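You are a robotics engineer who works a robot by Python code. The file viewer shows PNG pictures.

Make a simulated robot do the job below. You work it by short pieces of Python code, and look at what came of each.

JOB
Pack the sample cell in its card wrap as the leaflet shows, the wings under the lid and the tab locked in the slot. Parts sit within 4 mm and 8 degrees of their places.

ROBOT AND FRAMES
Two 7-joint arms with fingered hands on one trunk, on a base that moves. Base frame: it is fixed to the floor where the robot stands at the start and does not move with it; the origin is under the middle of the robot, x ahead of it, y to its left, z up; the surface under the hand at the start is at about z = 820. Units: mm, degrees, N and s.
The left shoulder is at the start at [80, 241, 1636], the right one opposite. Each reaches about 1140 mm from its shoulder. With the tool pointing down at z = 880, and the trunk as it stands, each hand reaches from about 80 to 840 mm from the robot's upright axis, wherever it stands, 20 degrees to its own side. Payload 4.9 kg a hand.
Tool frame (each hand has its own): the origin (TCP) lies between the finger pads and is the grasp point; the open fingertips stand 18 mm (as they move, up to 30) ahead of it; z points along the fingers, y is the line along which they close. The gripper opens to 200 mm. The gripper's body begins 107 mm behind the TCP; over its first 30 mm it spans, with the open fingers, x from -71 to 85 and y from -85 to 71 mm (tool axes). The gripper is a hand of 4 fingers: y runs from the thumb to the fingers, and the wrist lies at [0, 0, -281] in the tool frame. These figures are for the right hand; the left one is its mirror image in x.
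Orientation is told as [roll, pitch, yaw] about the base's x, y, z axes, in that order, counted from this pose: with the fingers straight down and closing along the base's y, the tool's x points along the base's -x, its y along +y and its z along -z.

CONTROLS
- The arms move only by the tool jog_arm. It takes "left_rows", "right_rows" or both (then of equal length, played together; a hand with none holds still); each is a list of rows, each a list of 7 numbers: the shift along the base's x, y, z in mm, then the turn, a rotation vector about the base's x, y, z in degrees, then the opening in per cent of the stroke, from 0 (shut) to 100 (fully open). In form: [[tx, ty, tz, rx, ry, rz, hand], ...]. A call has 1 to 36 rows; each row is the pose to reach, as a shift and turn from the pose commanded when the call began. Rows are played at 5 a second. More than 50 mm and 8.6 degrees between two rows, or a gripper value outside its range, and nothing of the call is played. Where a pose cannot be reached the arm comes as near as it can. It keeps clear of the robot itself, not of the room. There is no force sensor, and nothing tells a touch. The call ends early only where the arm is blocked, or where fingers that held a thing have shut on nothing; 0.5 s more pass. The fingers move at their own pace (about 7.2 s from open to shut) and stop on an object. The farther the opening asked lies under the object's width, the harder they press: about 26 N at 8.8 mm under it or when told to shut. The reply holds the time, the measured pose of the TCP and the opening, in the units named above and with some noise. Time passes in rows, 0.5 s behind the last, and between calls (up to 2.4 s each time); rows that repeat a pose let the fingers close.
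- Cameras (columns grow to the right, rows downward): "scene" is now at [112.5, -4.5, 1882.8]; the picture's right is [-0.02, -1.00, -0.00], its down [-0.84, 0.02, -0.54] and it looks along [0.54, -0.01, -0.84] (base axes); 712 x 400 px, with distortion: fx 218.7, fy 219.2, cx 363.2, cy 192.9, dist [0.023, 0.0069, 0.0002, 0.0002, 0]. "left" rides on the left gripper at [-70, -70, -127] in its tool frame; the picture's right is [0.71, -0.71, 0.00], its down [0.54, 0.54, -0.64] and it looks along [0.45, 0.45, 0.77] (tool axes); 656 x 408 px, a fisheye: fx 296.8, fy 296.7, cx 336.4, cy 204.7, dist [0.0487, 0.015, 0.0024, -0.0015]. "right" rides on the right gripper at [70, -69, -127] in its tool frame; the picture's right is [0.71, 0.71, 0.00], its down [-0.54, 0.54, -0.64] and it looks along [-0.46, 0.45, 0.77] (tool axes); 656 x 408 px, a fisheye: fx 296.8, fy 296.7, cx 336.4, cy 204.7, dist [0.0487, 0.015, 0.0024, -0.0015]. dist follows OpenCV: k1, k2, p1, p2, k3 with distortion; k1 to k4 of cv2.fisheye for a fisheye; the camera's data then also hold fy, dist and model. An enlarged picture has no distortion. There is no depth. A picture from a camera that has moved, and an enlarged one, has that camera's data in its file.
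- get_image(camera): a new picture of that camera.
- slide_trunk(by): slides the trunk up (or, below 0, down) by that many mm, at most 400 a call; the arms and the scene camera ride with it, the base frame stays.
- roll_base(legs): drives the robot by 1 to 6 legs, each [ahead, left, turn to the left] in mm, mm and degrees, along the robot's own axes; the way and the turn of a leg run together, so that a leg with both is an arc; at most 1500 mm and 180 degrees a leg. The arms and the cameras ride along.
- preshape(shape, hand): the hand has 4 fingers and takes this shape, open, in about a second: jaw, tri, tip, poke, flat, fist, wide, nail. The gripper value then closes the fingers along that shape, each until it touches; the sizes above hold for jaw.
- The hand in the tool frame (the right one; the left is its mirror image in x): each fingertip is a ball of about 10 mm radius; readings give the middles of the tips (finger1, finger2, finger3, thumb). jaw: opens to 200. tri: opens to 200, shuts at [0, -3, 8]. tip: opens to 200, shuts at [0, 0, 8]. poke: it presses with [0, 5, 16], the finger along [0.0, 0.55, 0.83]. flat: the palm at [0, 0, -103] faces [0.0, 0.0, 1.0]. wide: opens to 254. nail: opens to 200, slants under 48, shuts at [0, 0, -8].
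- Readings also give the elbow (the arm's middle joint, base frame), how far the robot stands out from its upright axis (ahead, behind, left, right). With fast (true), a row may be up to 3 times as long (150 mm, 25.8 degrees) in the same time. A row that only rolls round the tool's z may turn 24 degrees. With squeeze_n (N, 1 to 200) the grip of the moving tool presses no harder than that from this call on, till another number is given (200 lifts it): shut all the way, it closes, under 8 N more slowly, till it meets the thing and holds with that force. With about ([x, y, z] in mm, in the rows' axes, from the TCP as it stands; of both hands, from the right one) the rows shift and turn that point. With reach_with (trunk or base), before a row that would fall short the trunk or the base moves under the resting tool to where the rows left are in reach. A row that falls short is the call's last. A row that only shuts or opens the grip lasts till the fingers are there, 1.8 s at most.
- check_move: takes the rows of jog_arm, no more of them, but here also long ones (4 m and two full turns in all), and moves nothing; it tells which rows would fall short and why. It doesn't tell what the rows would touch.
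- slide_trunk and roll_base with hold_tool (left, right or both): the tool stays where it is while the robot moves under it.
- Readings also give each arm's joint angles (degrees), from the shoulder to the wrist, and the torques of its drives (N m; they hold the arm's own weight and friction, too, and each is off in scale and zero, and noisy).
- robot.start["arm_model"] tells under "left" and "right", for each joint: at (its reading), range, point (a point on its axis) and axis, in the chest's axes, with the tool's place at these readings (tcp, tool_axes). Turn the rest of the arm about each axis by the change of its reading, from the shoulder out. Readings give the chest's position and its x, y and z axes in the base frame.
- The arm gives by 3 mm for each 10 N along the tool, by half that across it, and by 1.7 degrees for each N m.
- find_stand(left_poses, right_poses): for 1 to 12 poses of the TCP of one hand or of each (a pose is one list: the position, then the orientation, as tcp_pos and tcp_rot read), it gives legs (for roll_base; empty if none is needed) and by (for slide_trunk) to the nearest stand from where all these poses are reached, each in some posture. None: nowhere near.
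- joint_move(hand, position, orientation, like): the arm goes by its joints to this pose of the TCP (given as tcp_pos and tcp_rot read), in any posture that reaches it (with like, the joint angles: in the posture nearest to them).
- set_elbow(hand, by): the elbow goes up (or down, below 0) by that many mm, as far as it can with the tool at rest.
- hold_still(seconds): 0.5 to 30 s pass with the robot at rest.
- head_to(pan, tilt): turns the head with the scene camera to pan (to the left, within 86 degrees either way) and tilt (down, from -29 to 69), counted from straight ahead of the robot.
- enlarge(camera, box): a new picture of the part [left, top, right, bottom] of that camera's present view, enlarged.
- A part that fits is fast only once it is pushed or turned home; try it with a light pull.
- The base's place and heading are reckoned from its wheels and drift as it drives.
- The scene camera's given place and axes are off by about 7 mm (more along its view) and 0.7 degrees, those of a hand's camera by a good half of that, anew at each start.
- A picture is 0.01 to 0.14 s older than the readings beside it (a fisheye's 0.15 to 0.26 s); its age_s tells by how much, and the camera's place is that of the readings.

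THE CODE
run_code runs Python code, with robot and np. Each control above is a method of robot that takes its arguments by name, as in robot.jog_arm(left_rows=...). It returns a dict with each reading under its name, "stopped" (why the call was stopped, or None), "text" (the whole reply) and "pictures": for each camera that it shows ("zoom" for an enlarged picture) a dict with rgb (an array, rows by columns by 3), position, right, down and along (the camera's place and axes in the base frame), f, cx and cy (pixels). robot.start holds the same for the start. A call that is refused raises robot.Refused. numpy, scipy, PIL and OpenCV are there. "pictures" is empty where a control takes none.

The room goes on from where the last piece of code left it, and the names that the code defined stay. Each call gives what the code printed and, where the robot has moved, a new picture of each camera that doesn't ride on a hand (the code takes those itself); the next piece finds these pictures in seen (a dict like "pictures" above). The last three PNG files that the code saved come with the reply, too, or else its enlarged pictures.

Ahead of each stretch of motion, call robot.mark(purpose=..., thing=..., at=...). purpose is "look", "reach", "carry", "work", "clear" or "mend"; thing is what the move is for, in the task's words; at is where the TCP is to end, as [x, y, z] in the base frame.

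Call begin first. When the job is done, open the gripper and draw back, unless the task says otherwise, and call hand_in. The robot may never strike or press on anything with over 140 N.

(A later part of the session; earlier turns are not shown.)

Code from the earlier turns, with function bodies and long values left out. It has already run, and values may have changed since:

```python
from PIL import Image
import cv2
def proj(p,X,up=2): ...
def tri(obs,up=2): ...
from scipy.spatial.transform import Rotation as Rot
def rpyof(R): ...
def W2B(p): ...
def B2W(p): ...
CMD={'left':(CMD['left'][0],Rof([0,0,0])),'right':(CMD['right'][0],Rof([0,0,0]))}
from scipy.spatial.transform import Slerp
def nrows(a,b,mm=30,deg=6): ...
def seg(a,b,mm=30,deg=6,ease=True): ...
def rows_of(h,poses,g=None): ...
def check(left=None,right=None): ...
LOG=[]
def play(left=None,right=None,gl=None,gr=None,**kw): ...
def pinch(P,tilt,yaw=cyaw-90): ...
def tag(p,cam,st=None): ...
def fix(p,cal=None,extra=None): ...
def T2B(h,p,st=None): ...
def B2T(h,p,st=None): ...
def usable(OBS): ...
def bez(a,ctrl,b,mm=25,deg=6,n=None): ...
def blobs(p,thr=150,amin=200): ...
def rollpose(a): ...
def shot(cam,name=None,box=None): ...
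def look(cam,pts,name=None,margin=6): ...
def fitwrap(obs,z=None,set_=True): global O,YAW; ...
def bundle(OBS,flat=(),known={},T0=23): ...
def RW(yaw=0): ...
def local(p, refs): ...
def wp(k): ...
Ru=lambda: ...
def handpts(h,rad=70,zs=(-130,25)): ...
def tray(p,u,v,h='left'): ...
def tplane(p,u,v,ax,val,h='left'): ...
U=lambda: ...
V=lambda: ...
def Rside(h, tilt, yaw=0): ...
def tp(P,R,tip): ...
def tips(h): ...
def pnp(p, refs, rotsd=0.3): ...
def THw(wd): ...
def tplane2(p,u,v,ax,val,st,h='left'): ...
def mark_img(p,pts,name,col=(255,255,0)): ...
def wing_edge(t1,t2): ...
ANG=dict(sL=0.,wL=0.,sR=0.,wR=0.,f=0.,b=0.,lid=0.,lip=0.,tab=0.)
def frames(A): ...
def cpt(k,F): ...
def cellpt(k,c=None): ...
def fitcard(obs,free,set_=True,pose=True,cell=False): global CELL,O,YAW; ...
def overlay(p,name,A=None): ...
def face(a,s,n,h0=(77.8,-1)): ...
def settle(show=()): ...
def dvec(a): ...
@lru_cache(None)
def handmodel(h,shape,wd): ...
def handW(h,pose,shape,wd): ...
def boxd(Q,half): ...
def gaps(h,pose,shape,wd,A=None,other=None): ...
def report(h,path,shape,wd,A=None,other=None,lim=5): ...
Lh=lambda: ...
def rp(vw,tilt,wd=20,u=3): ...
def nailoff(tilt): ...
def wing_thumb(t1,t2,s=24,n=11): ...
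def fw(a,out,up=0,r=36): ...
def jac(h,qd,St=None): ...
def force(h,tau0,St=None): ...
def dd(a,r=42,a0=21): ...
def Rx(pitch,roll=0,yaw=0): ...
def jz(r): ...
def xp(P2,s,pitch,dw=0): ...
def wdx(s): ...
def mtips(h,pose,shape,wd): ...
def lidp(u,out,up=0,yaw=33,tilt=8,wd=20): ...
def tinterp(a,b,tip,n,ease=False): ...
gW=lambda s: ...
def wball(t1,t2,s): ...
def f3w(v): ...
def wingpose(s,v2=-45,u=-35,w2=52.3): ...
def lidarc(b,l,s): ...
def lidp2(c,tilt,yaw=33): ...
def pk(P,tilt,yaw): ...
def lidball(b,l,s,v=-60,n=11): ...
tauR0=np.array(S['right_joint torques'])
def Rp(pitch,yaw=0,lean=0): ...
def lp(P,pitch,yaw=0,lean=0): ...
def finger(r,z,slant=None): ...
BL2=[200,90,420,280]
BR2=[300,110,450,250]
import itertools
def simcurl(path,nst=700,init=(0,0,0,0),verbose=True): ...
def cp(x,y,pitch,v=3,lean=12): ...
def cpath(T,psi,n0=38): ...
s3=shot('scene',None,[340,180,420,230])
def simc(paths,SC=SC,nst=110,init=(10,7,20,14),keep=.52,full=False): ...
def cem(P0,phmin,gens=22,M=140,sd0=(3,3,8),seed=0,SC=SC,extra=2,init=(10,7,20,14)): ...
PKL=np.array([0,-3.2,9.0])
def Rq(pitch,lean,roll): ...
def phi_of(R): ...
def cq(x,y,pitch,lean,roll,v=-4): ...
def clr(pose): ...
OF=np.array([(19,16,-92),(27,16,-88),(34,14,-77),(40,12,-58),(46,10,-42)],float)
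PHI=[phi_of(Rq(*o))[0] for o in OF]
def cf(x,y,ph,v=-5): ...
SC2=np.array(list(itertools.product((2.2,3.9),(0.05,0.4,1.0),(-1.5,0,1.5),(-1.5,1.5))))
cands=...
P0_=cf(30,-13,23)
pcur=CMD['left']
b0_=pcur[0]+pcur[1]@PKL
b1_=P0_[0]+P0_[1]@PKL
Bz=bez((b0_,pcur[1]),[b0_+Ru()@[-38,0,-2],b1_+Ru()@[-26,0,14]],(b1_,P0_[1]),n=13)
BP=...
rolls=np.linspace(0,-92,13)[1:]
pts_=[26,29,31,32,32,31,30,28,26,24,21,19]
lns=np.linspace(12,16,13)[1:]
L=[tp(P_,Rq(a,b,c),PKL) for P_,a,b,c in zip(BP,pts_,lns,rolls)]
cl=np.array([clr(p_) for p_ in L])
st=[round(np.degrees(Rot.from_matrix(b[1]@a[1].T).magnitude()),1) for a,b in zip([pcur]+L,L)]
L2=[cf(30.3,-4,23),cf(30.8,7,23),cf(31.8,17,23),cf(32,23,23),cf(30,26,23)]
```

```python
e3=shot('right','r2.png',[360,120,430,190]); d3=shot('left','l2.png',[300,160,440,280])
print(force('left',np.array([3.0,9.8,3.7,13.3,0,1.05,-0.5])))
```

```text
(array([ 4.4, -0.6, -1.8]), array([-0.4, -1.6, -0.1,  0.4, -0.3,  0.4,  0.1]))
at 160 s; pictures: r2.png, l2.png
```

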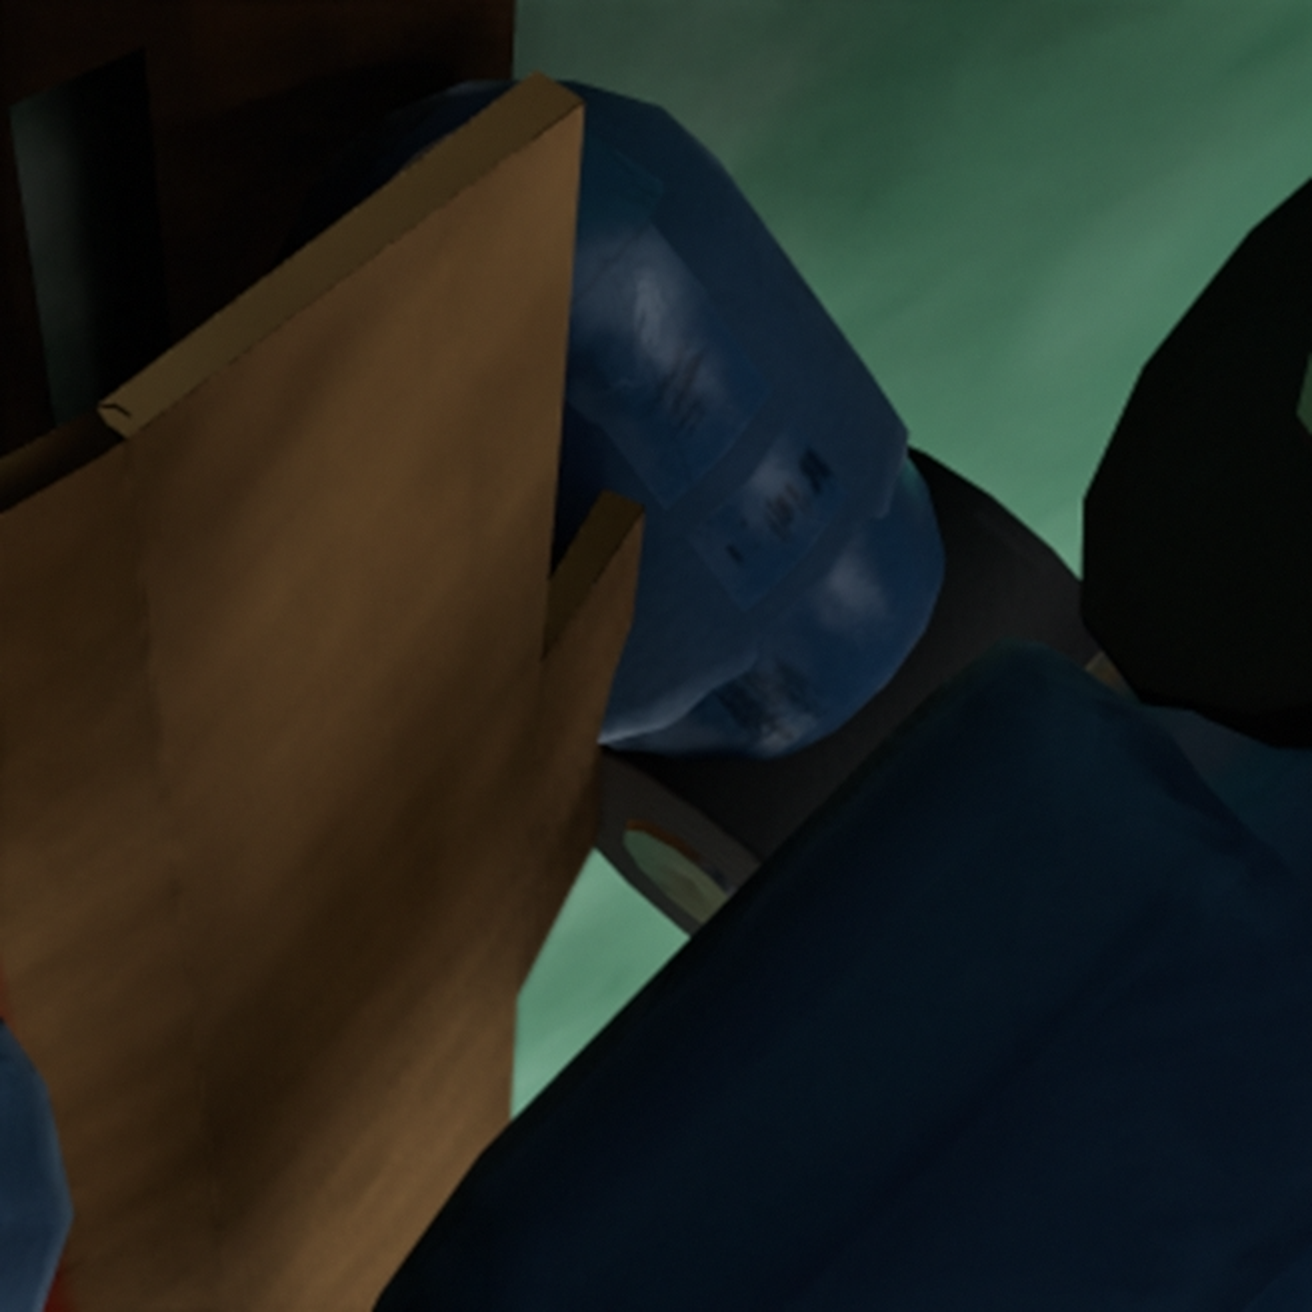

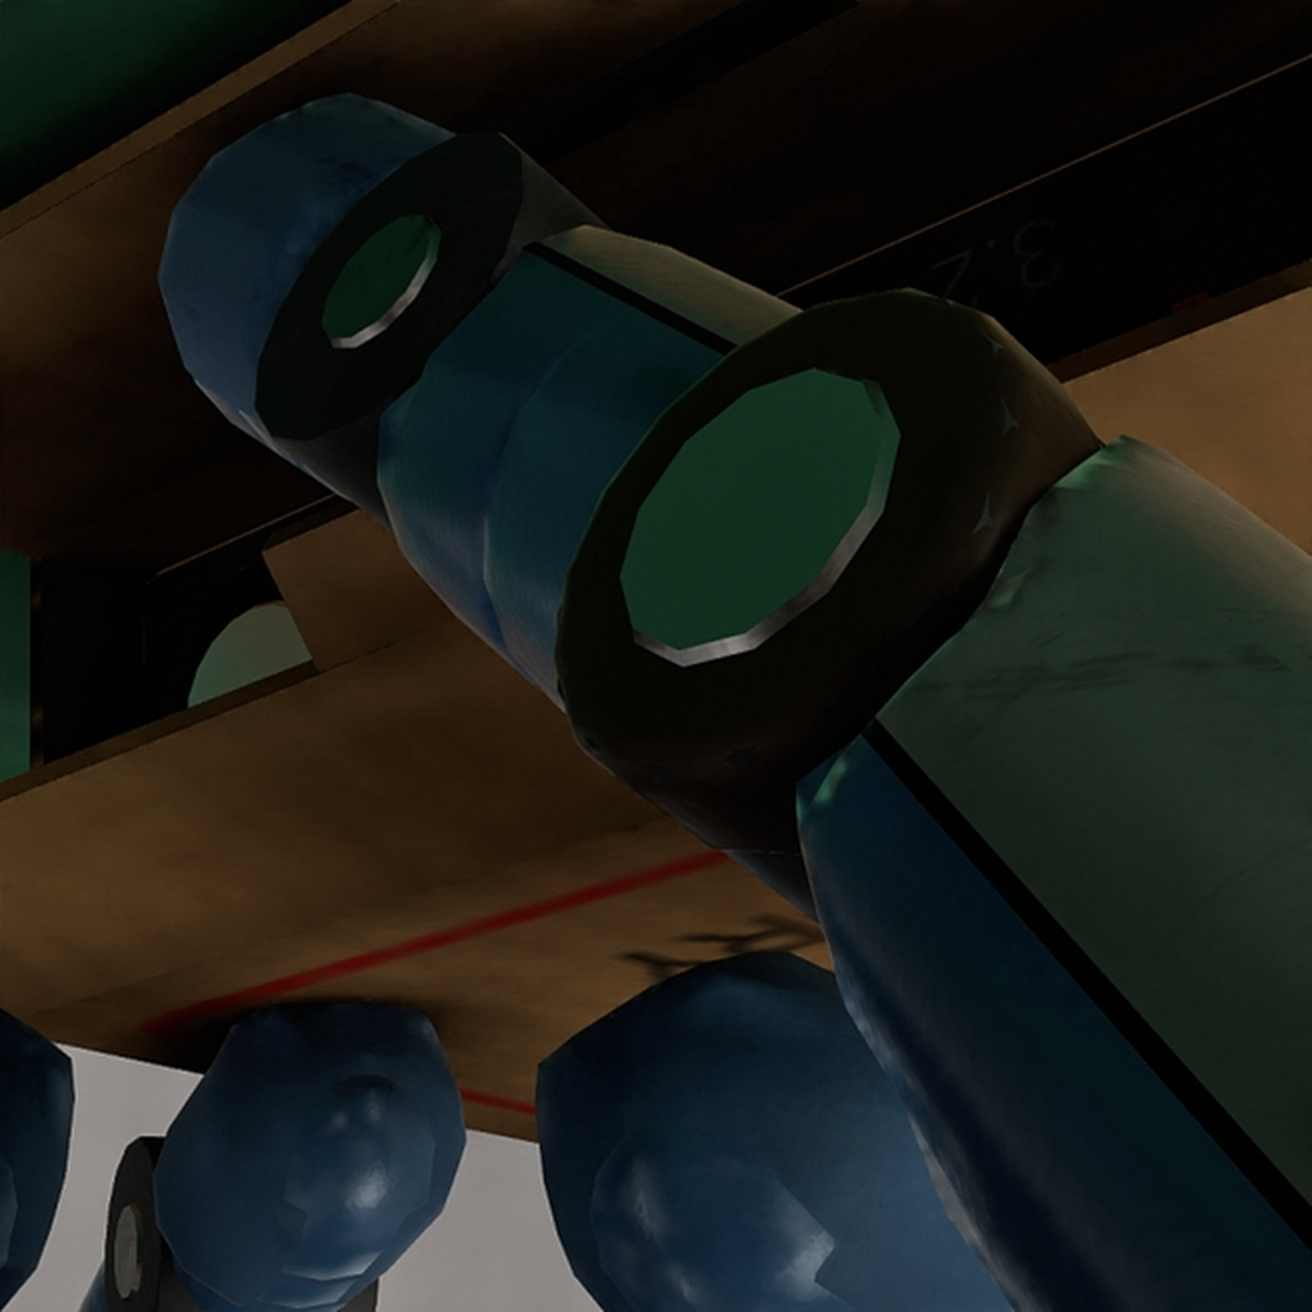

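```python
tauL0=np.array([3.0,9.8,3.7,13.3,0,1.05,-0.5])
L=[cf(27.5,26.7,23),cf(25,27,23)]
robot.mark(purpose='work',thing='tab of the card wrap',at=list(map(float,cf(19,7,64)[0])))
r=play(left=L)
print(tips('left'),force('left',tauL0))
e3=shot('right','r2.png',[350,110,430,190]); d3=shot('left','l2.png',[300,160,440,280])
```

```text
t 160.9 stopped: None
left pos [576.4, -265.9, 844.2] rot [16.1, 18.7, -159.9] w 0.1 err [-3.1 -0.3 -1.8]
  tips [[-35.0, -0.5, -39.2], [0.0, 33.8, -37.8], [34.4, 0.1, -38.8], [0.0, 0.0, 7.7]]
  q [-24.2, -2.0, -13.6, 104.9, -3.1, -78.4, -44.6] tau [6.18, 13.0, 7.43, 14.82, -2.1, 3.26, -0.66] elbow [101.5, -28.3, 1048.9]
[array([-135.7,    3.1,   46.5]), array([-103. ,  -28.1,   65.5]), array([-70. ,   6.9,  68.6]), array([-87.4,  -7.1,  15.2])] (array([ 9.8, -0.3, -0.9]), array([-0.4, -1.9,  0. ,  0.5, -0.3,  0.5, -0.2]))
at 161 s; pictures: scene, r2.png, l2.png
```

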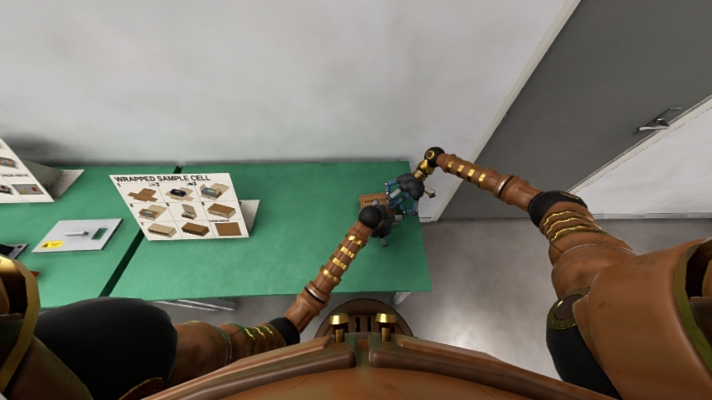

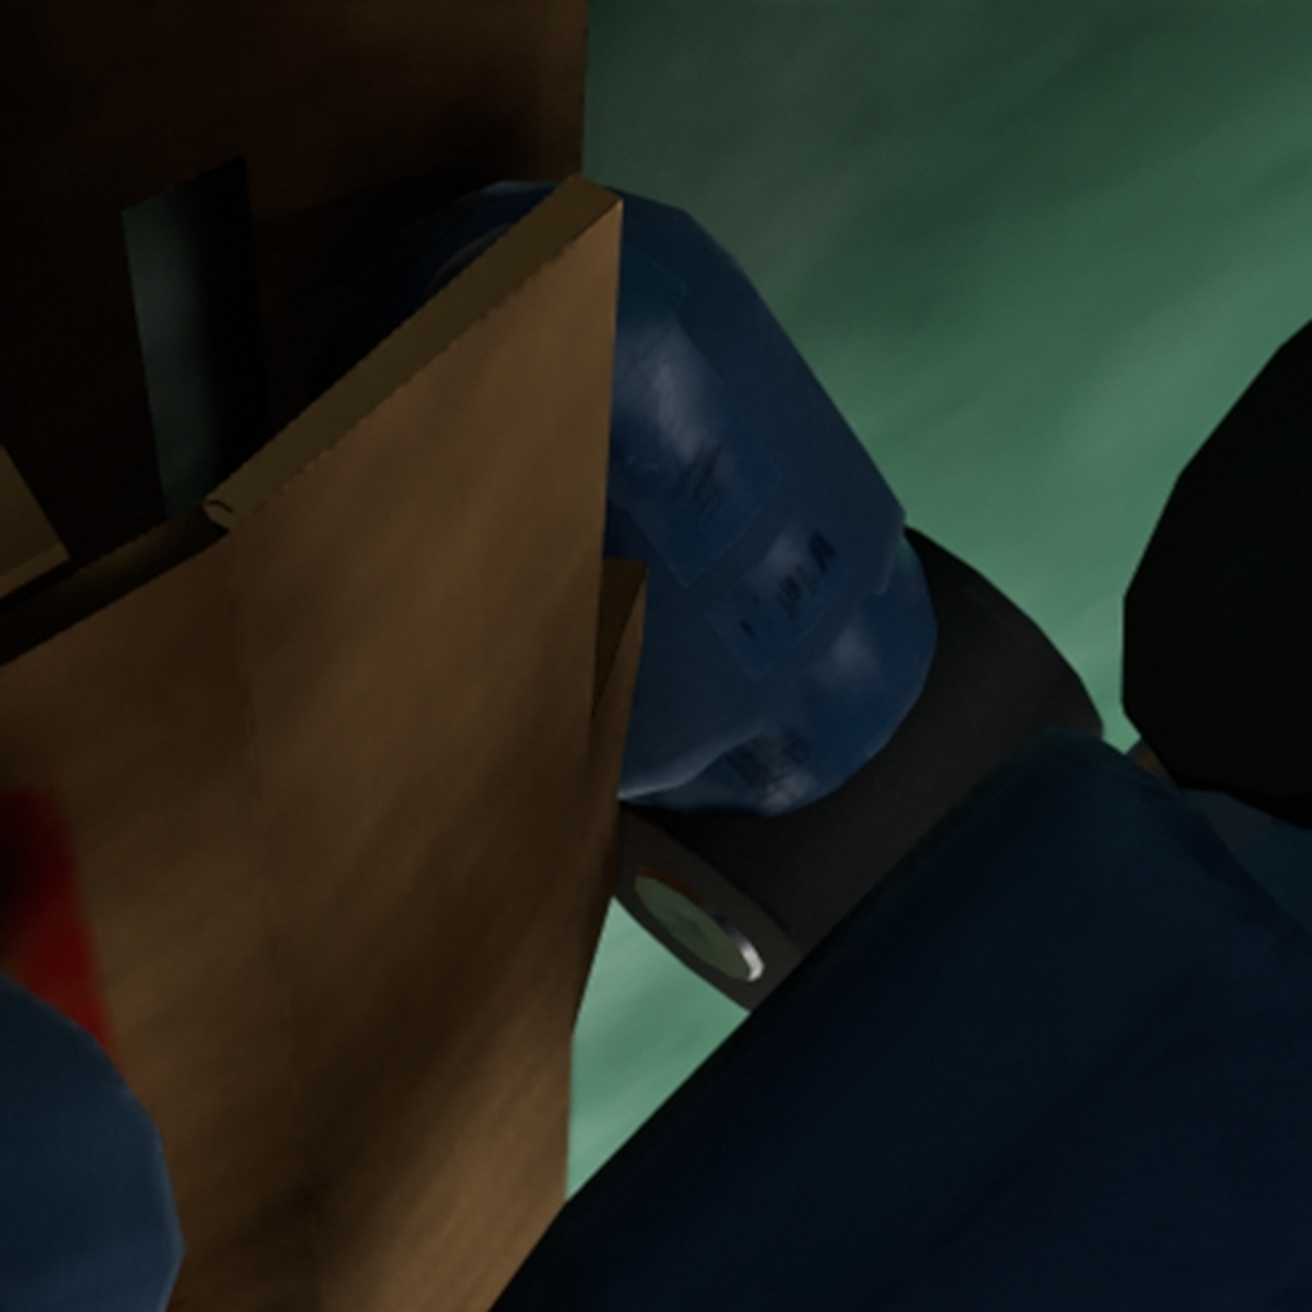

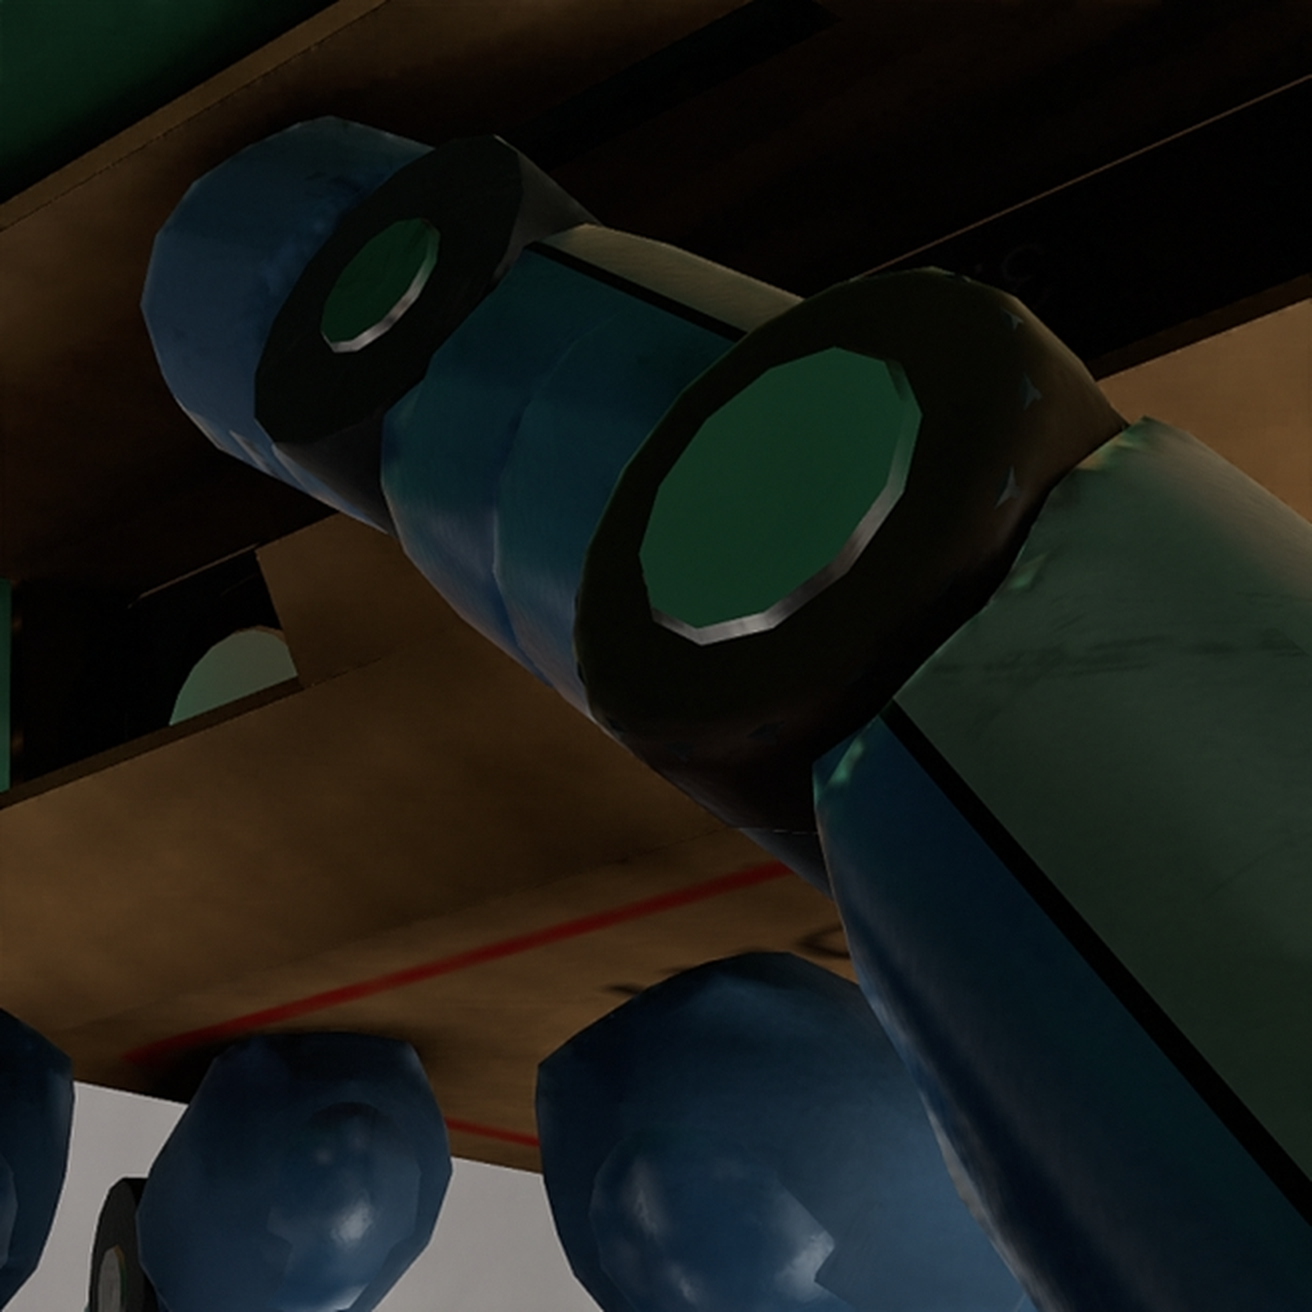

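```python
ANG.update(lip=24,tab=25,b=89.2,lid=92.2)
obs=[('lipR-',e3,(623,200)),('lidR-',e3,(230,536)),('tabR-',e3,(647,566)),('tabR0-',e3,(592,720)),('sRf-',e3,(70,560)),('tabL0-',e3,(571,1035)),
 ('tabR0-',d3,(302,690)),('tabR-',d3,(256,552)),('backL-',s3,(381,251))]
fitcard(obs,['lip','tab'],pose=True,set_=False)
for a,b in (((647,566),(256,552)),((592,720),(302,690))):
    X,e=tri([(fix(e3),*a),(fix(d3),*b)]); print(B2W(X),e)
print(force('right',tauR0),tips('right')[3])
for c_,s_ in LOG[-6:]: print(s_['clock'],'L',force('left',tauL0,s_)[0],'R',force('right',tauR0,s_)[0])
```

```text
pose d [-1.4  0.7 -0.4] cell [ 3.6  0.2 -0.3] {'lip': (24.1, 0.8), 'tab': (18.7, 2.2)} cam shifts {('right', 160.9): array([ 1.5,  1.8, -0. ]), ('left', 160.9): array([0.5, 0. , 0.8]), ('scene', 155.5): array([-0.3, -0.3, -0.2])} worst lipR- 1.8
[-85.1 -16.4  26.6] [0.5, 0.5]
[-78.3 -19.5  33. ] [0.3, 0.3]
(array([  0.1,   1.1, -18.6]), array([ 0.7, -1. ,  0.4,  0.8, -0.3,  0. ,  0.1])) [-36.7 -57.3  51.5]
149.3 L [-1.1  1.2  0.5] R [ -0.7   3.8 -10. ]
152.6 L [ 0.6 -0.  -0.9] R [  2.6   2.6 -19.7]
154.1 L [-0.5  0.1  1. ] R [  1.8   1.4 -18.4]
155.5 L [ 3.7 -0.2  0.3] R [  2.    1.7 -19.6]
159.9 L [ 4.4 -0.6 -1.8] R [  1.3   2.4 -19.1]
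160.9 L [ 9.8 -0.3 -0.9] R [  0.1   1.1 -18.6]
at 161 s; pictures: none, as the robot has not moved
```

```python
L=[cf(23,28,25),cf(21,28.5,28)]
pR,RR=CMD['right']
r=play(left=L,right=[(pR-[0,0,3],RR),(pR-[0,0,4],RR)])
print(tips('left'),force('left',tauL0),force('right',tauR0))
e3=shot('right','r2.png',[340,100,430,190]); d3=shot('left','l2.png',[280,140,440,280])
```

```text
t 161.8 stopped: None
left pos [582.4, -263.0, 843.4] rot [17.1, 21.1, -157.7] w 0.1 err [-0.6  1.7 -1. ]
  tips [[-35.0, -0.5, -39.2], [0.0, 33.8, -37.8], [34.4, 0.1, -38.8], [0.0, 0.0, 7.7]]
  q [-24.4, -2.8, -13.8, 105.0, -5.5, -75.7, -42.4] tau [2.74, 9.37, 4.41, 14.41, -0.84, 1.78, -0.51] elbow [97.0, -29.1, 1047.7]
right pos [645.5, -305.8, 876.3] rot [41.5, 0.1, 44.0] w 0.1 err [ 0.7 -2.1  9.9]
  tips [[34.1, 0.4, -37.9], [0.3, 34.7, -38.0], [-34.5, -0.1, -39.0], [0.1, 3.5, 4.7]]
  q [47.8, 57.4, -103.8, 74.4, 103.8, -74.3, -102.2] tau [-0.6, 16.97, 3.03, -0.46, -2.0, 0.96, 0.04] elbow [480.7, -685.9, 1244.5]
[array([-130.4,    3. ,   43.6]), array([-97.6, -26.9,  64.4]), array([-65.9,   9.2,  68.4]), array([-80.4,  -6. ,  14.5])] (array([1.2, 0.4, 1.2]), array([-0.9, -1.6,  0.1,  0.3, -0.5,  0.4, -0. ])) (array([  0.3,   3.1, -22.5]), array([ 0.6, -1.2,  0.5,  0.2, -0.1, -0. , -0. ]))
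at 162 s; pictures: scene, r2.png, l2.png
```

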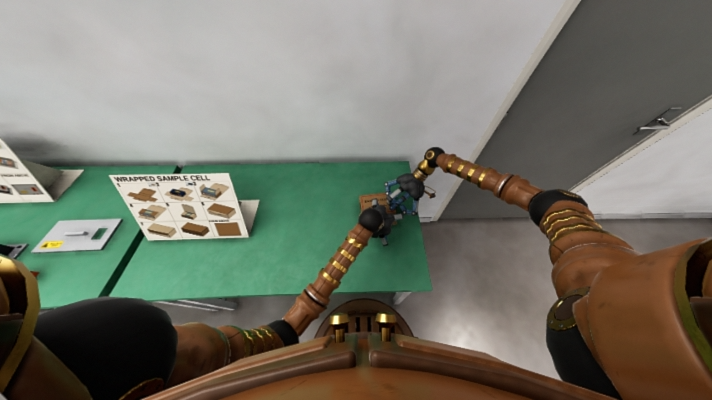

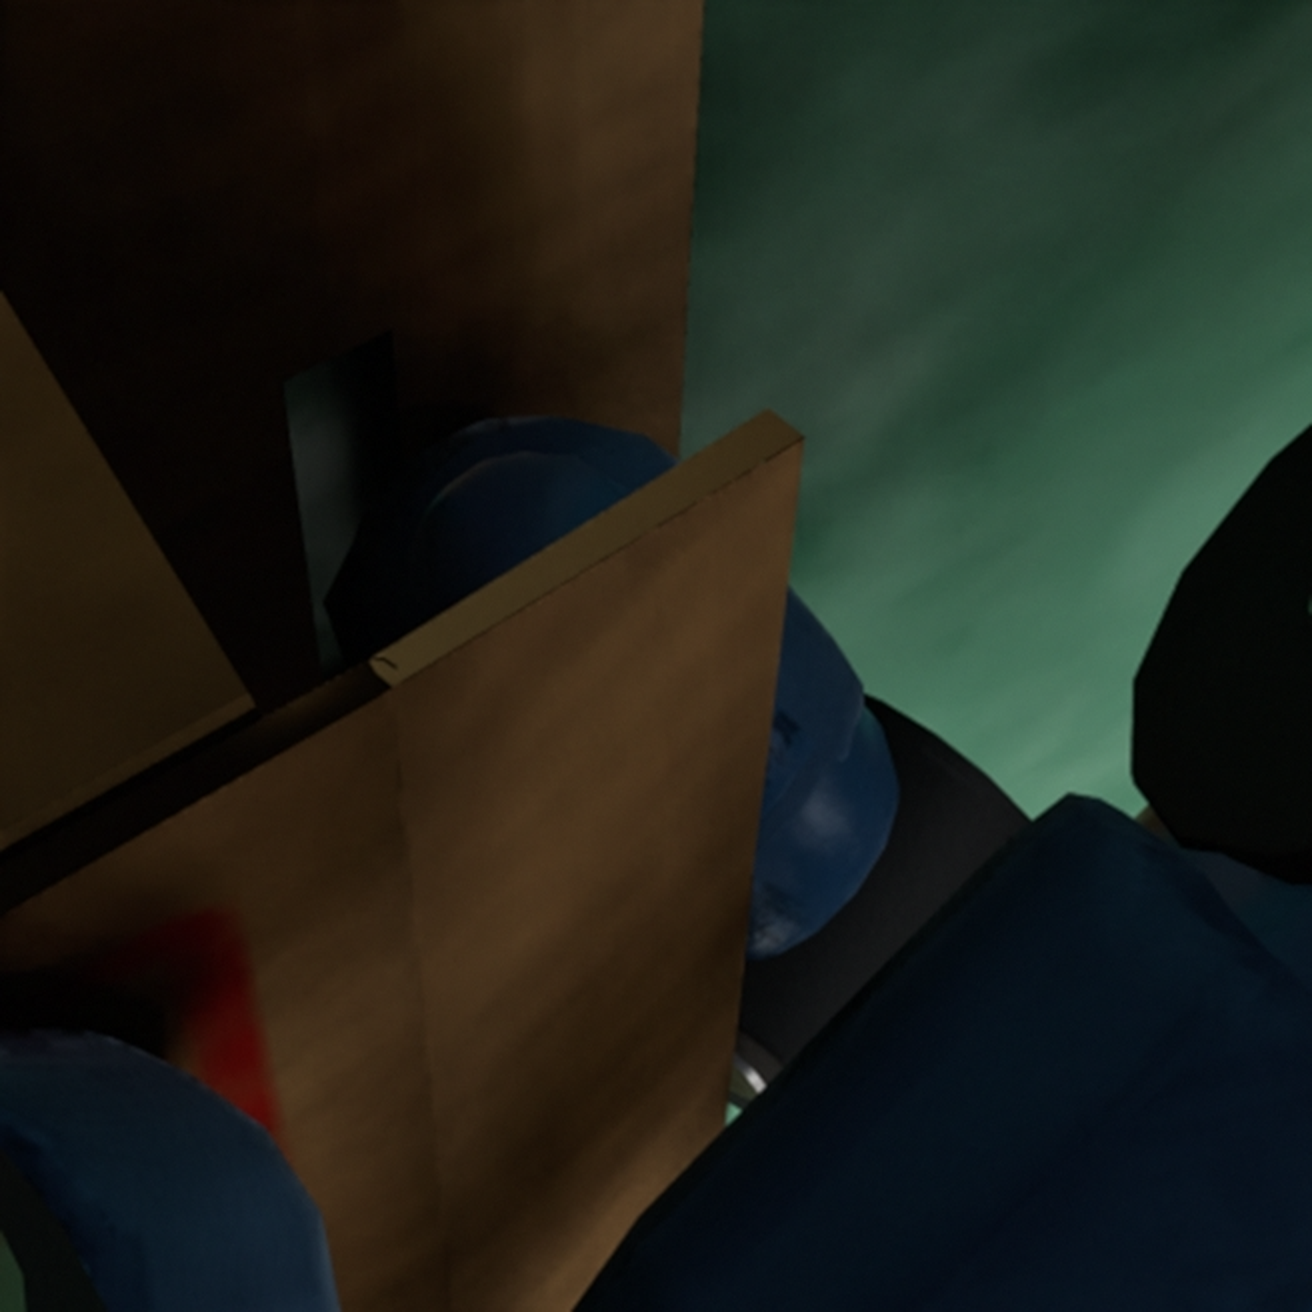

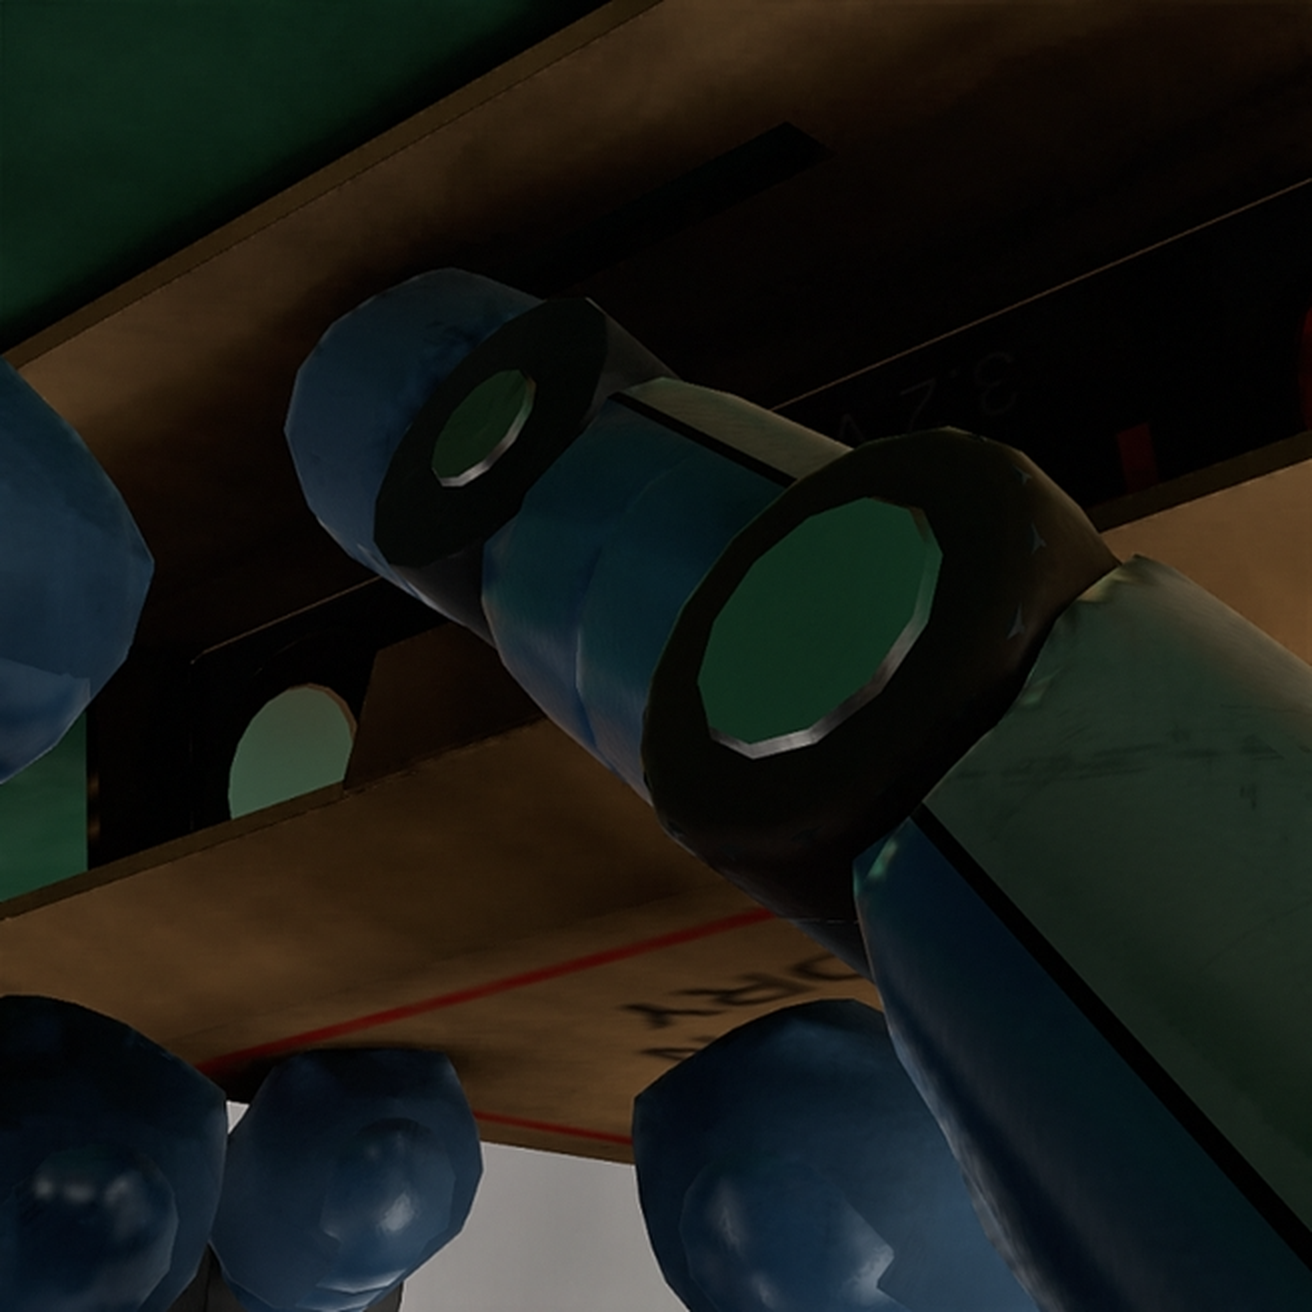

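```python
ANG.update(lip=18,tab=90)
obs=[('lipR-',e3,(805,438)),('lidR-',e3,(393,690)),('sRf-',e3,(260,712)),
 ('tabR0-',d3,(345,790)),('tabR-',d3,(375,655)),('lipR-',d3,(2,921)),('backL-',s3,(381,251))]
fitcard(obs,['lip','tab'],pose=True,set_=False)
```

```text
pose d [ 1.2 -0.9  1.7] cell [ 3.6  0.2 -0.3] {'lip': (15.5, 0.9), 'tab': (76.1, 3.7)} cam shifts {('right', 161.8): array([-3.9,  3. ,  2. ]), ('left', 161.8): array([ 5.5, -0.2, -2.1]), ('scene', 155.5): array([-0.2, -0.4, -0.1])} worst lipR- 4.9
at 162 s; pictures: none, as the robot has not moved
```

```python
obs=[o for o in obs if not(o[0]=='lipR-' and o[1] is d3)]
fitcard(obs,['lip','tab'],pose=True,set_=False)
def Apath(st):
    out=[]
    for a,t,ph,al in st:
        T=22.8*np.exp(1j*np.radians(a))+8.6*np.exp(1j*np.radians(a+t)); n=np.exp(1j*np.radians(ph)); C=T+10.9*n+al*1j*n; out.append((C.real,C.imag,ph))
    return out
print(np.round(Apath([(17,80,28,11)]),1), 21.6+2.7*np.cos(.49),27.5+2.7*np.sin(.49))
SC3=np.array(list(itertools.product((2.2,3.9),(0.05,0.4,1.0),(-1,1),(-1,1))))
for st in ([(17,80,28,11),(12,105,32,11),(5,125,42,11),(-3,142,52,10),(-8,156,61,9),(-10,166,68,8)],
           [(17,80,28,11),(14,105,36,11),(9,125,48,11),(3,142,60,10),(-3,156,68,9),(-8,166,73,8)],
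           [(17,80,28,11),(8,105,29,12),(-2,125,35,12),(-9,142,44,11),(-10,155,55,10),(-10,165,65,9)]):
    P_=Apath(st); tm,am,te,fm,log=simc([P_],SC3,full=True,init=(17,80,36,80)); print(np.round(P_,1).tolist()); print(tm[0].round().astype(int).tolist()); print(te[0].round().astype(int).tolist(),fm.max().round())
```

```text
pose d [-1.7  1.  -0.8] cell [ 3.6  0.2 -0.3] {'lip': (14.7, 0.9), 'tab': (87.2, 3.7)} cam shifts {('right', 161.8): array([1.3, 1.4, 0.6]), ('left', 161.8): array([1.2, 0.3, 1.2]), ('scene', 155.5): array([-0.4, -0.2, -0.2])} worst backL- 1.1
[[25.2 30.  28. ]] 23.98229871824733 28.770689898062127
[[25.2, 30.0, 28.0], [21.8, 27.5, 32.0], [17.9, 24.0, 42.0], [15.1, 19.2, 52.0], [12.7, 15.3, 61.0], [11.3, 12.6, 68.0]]
[80, 80, 80, 139, 156, 139, 150, 128, 155, 136, 146, 126, 165, 152, 160, 147, 165, 151, 159, 145, 155, 146, 158, 136]
[42, 42, 42, 139, 156, 139, 150, 128, 155, 136, 146, 126, 165, 152, 160, 147, 141, 151, 159, 145, -7, 146, 158, 136] 30.0
[[25.2, 30.0, 28.0], [20.3, 28.3, 36.0], [15.7, 25.2, 48.0], [12.5, 20.6, 60.0], [10.8, 16.2, 68.0], [10.1, 12.8, 73.0]]
[80, 112, 112, 103, 149, 123, 142, 117, 150, 131, 142, 122, 161, 147, 157, 114, 160, 144, 156, 138, 158, 139, 151, 131]
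[42, 18, 10, 21, 149, 117, 142, 102, 150, 131, 142, 122, 161, 147, 157, 18, 160, 144, 156, 138, 158, 139, 151, 131] 11.0
[[25.2, 30.0, 28.0], [22.9, 26.9, 29.0], [20.1, 22.5, 35.0], [16.9, 18.2, 44.0], [13.5, 15.6, 55.0], [11.1, 13.4, 65.0]]
[80, 80, 80, 80, 159, 141, 149, 133, 152, 141, 148, 132, 164, 152, 159, 148, 166, 151, 158, 145, 164, 149, 157, 141]
[42, 42, 42, 42, 157, 141, 149, 133, 152, 141, 148, 132, 164, 152, 159, 147, 162, 151, 158, 145, 164, 149, 157, 141] 30.0
at 162 s; pictures: none, as the robot has not moved
```

```python
def cmdpath(st):
    out=[]
    for x,y,ph in Apath(st):
        c=np.interp(ph,[28,66],[2.7,1.0]); out.append(cf(x-c*np.cos(np.radians(ph))-.6,y-c*np.sin(np.radians(ph)),ph,np.interp(ph,[28,66],[-5,-5])))
    return out
st=[(13,103,31,11),(9,116,36,11),(5,126,41,11),(1,135,46,10.5),(-2,142,50.5,10),(-5,149,55,9.5),(-7,155,59.5,9),(-8,160,64,8.5)]
L=cmdpath(st); print([np.round(clr(p_)).tolist() for p_ in L])
stp=[round(np.degrees(Rot.from_matrix(b[1]@a[1].T).magnitude()),1) for a,b in zip([CMD['left']]+L,L)]; print(max(stp))
if max(stp)<8.5 and min(min(clr(p_)) for p_ in L)>8:
    robot.mark(purpose='work',thing='tab of the card wrap',at=list(map(float,L[-1][0])))
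    r=play(left=L)
    print(tips('left'),force('left',tauL0),force('right',tauR0))
    e3=shot('right','r2.png',BR2); d3=shot('left','l2.png',[240,110,440,280])
```

```text
[[23.0, 16.0, 15.0, 19.0], [23.0, 19.0, 16.0, 18.0], [22.0, 19.0, 17.0, 18.0], [22.0, 19.0, 19.0, 19.0], [23.0, 20.0, 21.0, 20.0], [23.0, 21.0, 23.0, 22.0], [16.0, 21.0, 25.0, 24.0], [11.0, 22.0, 26.0, 26.0]]
5.5
t 164.1 stopped: None
left pos [591.2, -261.9, 857.8] rot [32.7, 25.5, -121.9] w 0.1 err [-0.4  0.5 -1.2]
  tips [[-35.0, -0.5, -39.2], [0.0, 33.8, -37.8], [34.4, 0.1, -38.8], [0.0, -1.1, 8.2]]
  q [-26.3, -5.8, -19.4, 104.7, -27.5, -67.1, -0.6] tau [2.1, 9.39, 3.51, 15.47, -1.63, 2.24, -0.59] elbow [72.1, -25.5, 1046.7]
[array([-123. ,  -19.8,   50.3]), array([-85.2, -25.8,  81. ]), array([-75.9,  21.5,  80.1]), array([-69.8,  -5.9,  29. ])] (array([-1.1,  1. ,  5.2]), array([-0.9, -2.4, -0.2, -0.5, -1.1,  0.8, -0.1])) (array([ -0.4,   3. , -22. ]), array([ 0.8, -1.8,  0.6, -0.2,  0.1, -0. , -0.1]))
at 164 s; pictures: scene, r2.png, l2.png
```

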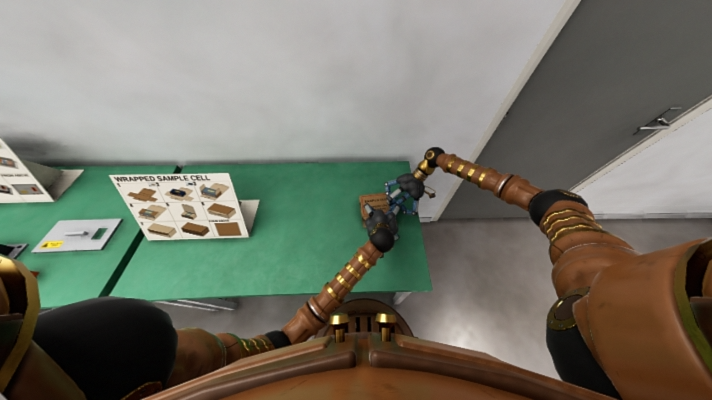

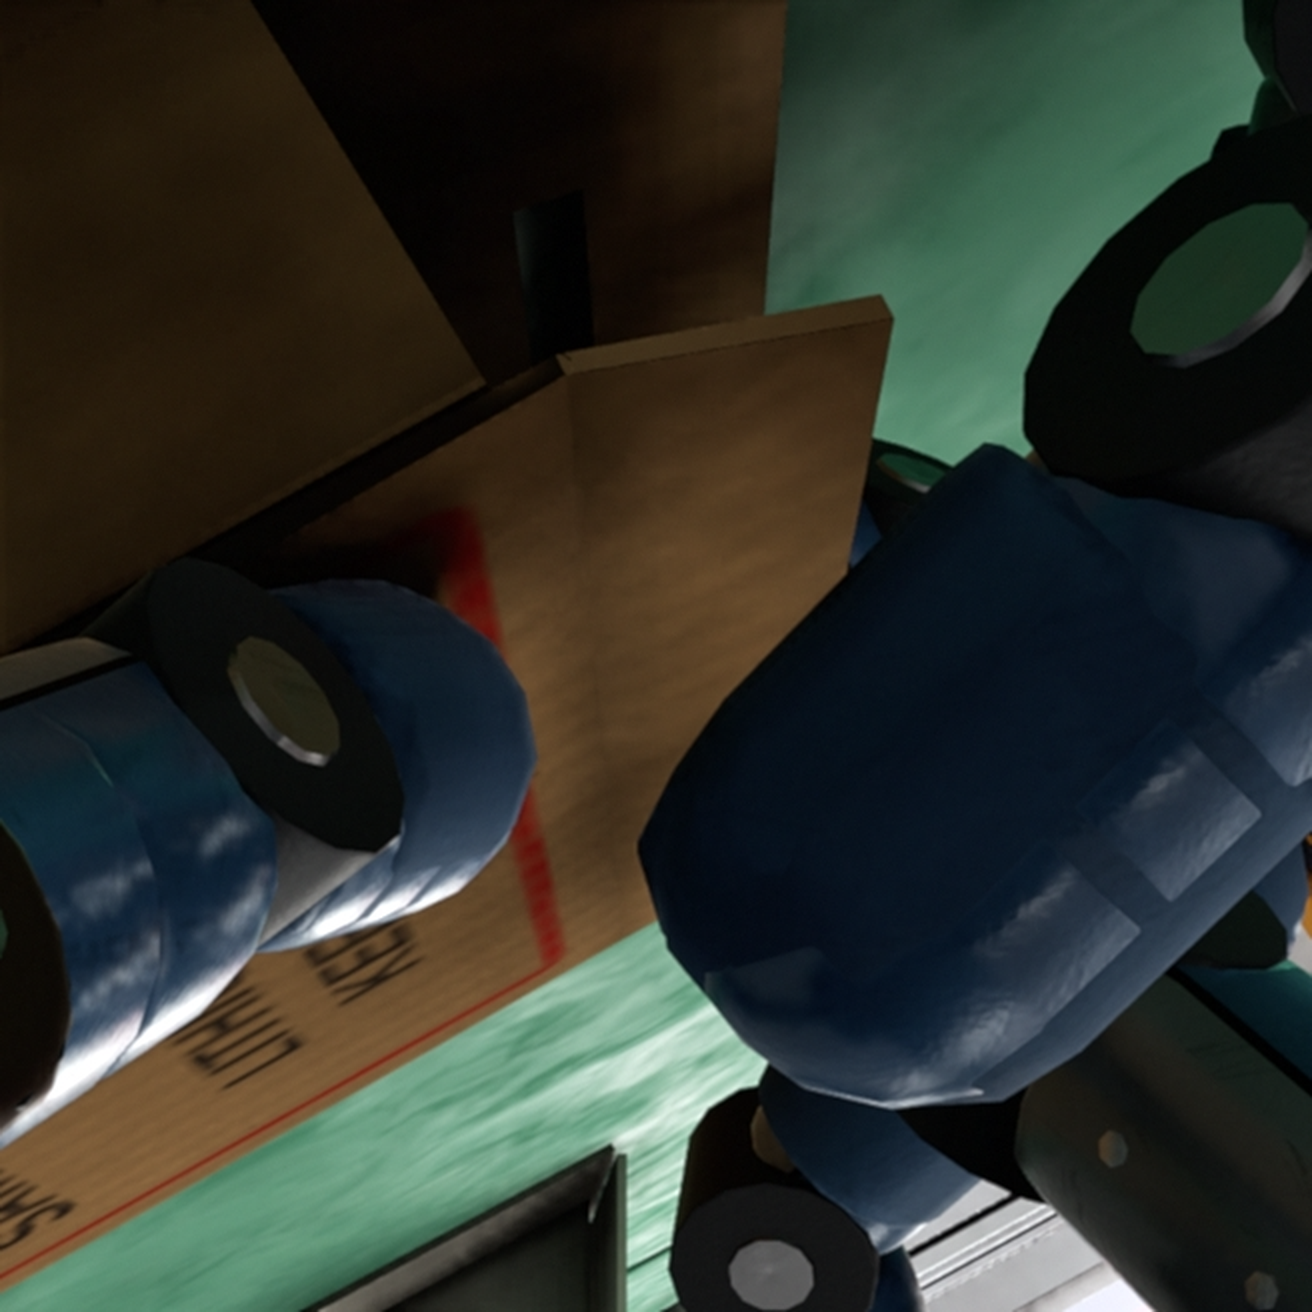

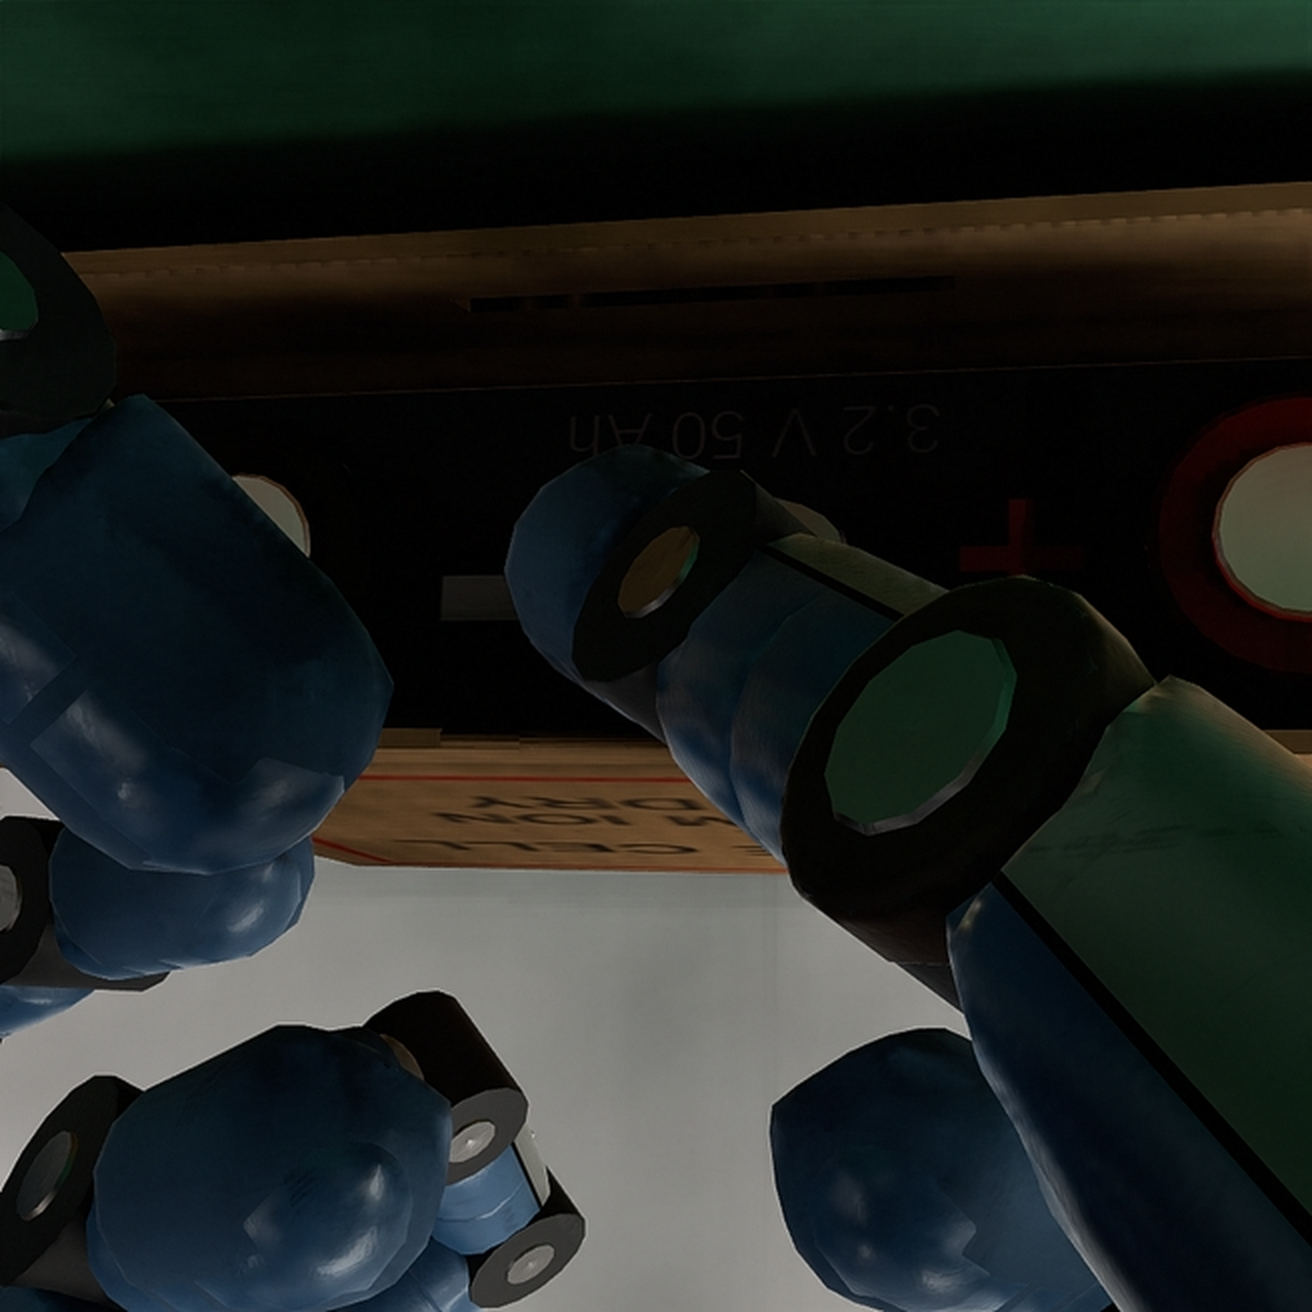

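```python
def bright(p,name,g=0.45):
    im=cv2.resize(np.asarray(p['rgb']).astype('uint8'),None,fx=2,fy=2,interpolation=cv2.INTER_CUBIC).astype(float); Image.fromarray(np.clip(255*(im/160)**g,0,255).astype('uint8')).save(name)
d4=shot('left',None,[290,170,360,240]); bright(d4,'l2.png')
for t_ in (120,140,160,175):
    F_=frames(dict(ANG,lip=-8,tab=t_)); print(t_,proj(fix(d4),[W2B(cpt(k,F_)) for k in('tabR0-','tabR-')]).round())
```

```text
120 [[303. 699.]
 [426. 411.]]
140 [[303. 699.]
 [449. 474.]]
160 [[303. 699.]
 [463. 557.]]
175 [[303. 699.]
 [468. 627.]]
at 164 s; pictures: l2.png
```

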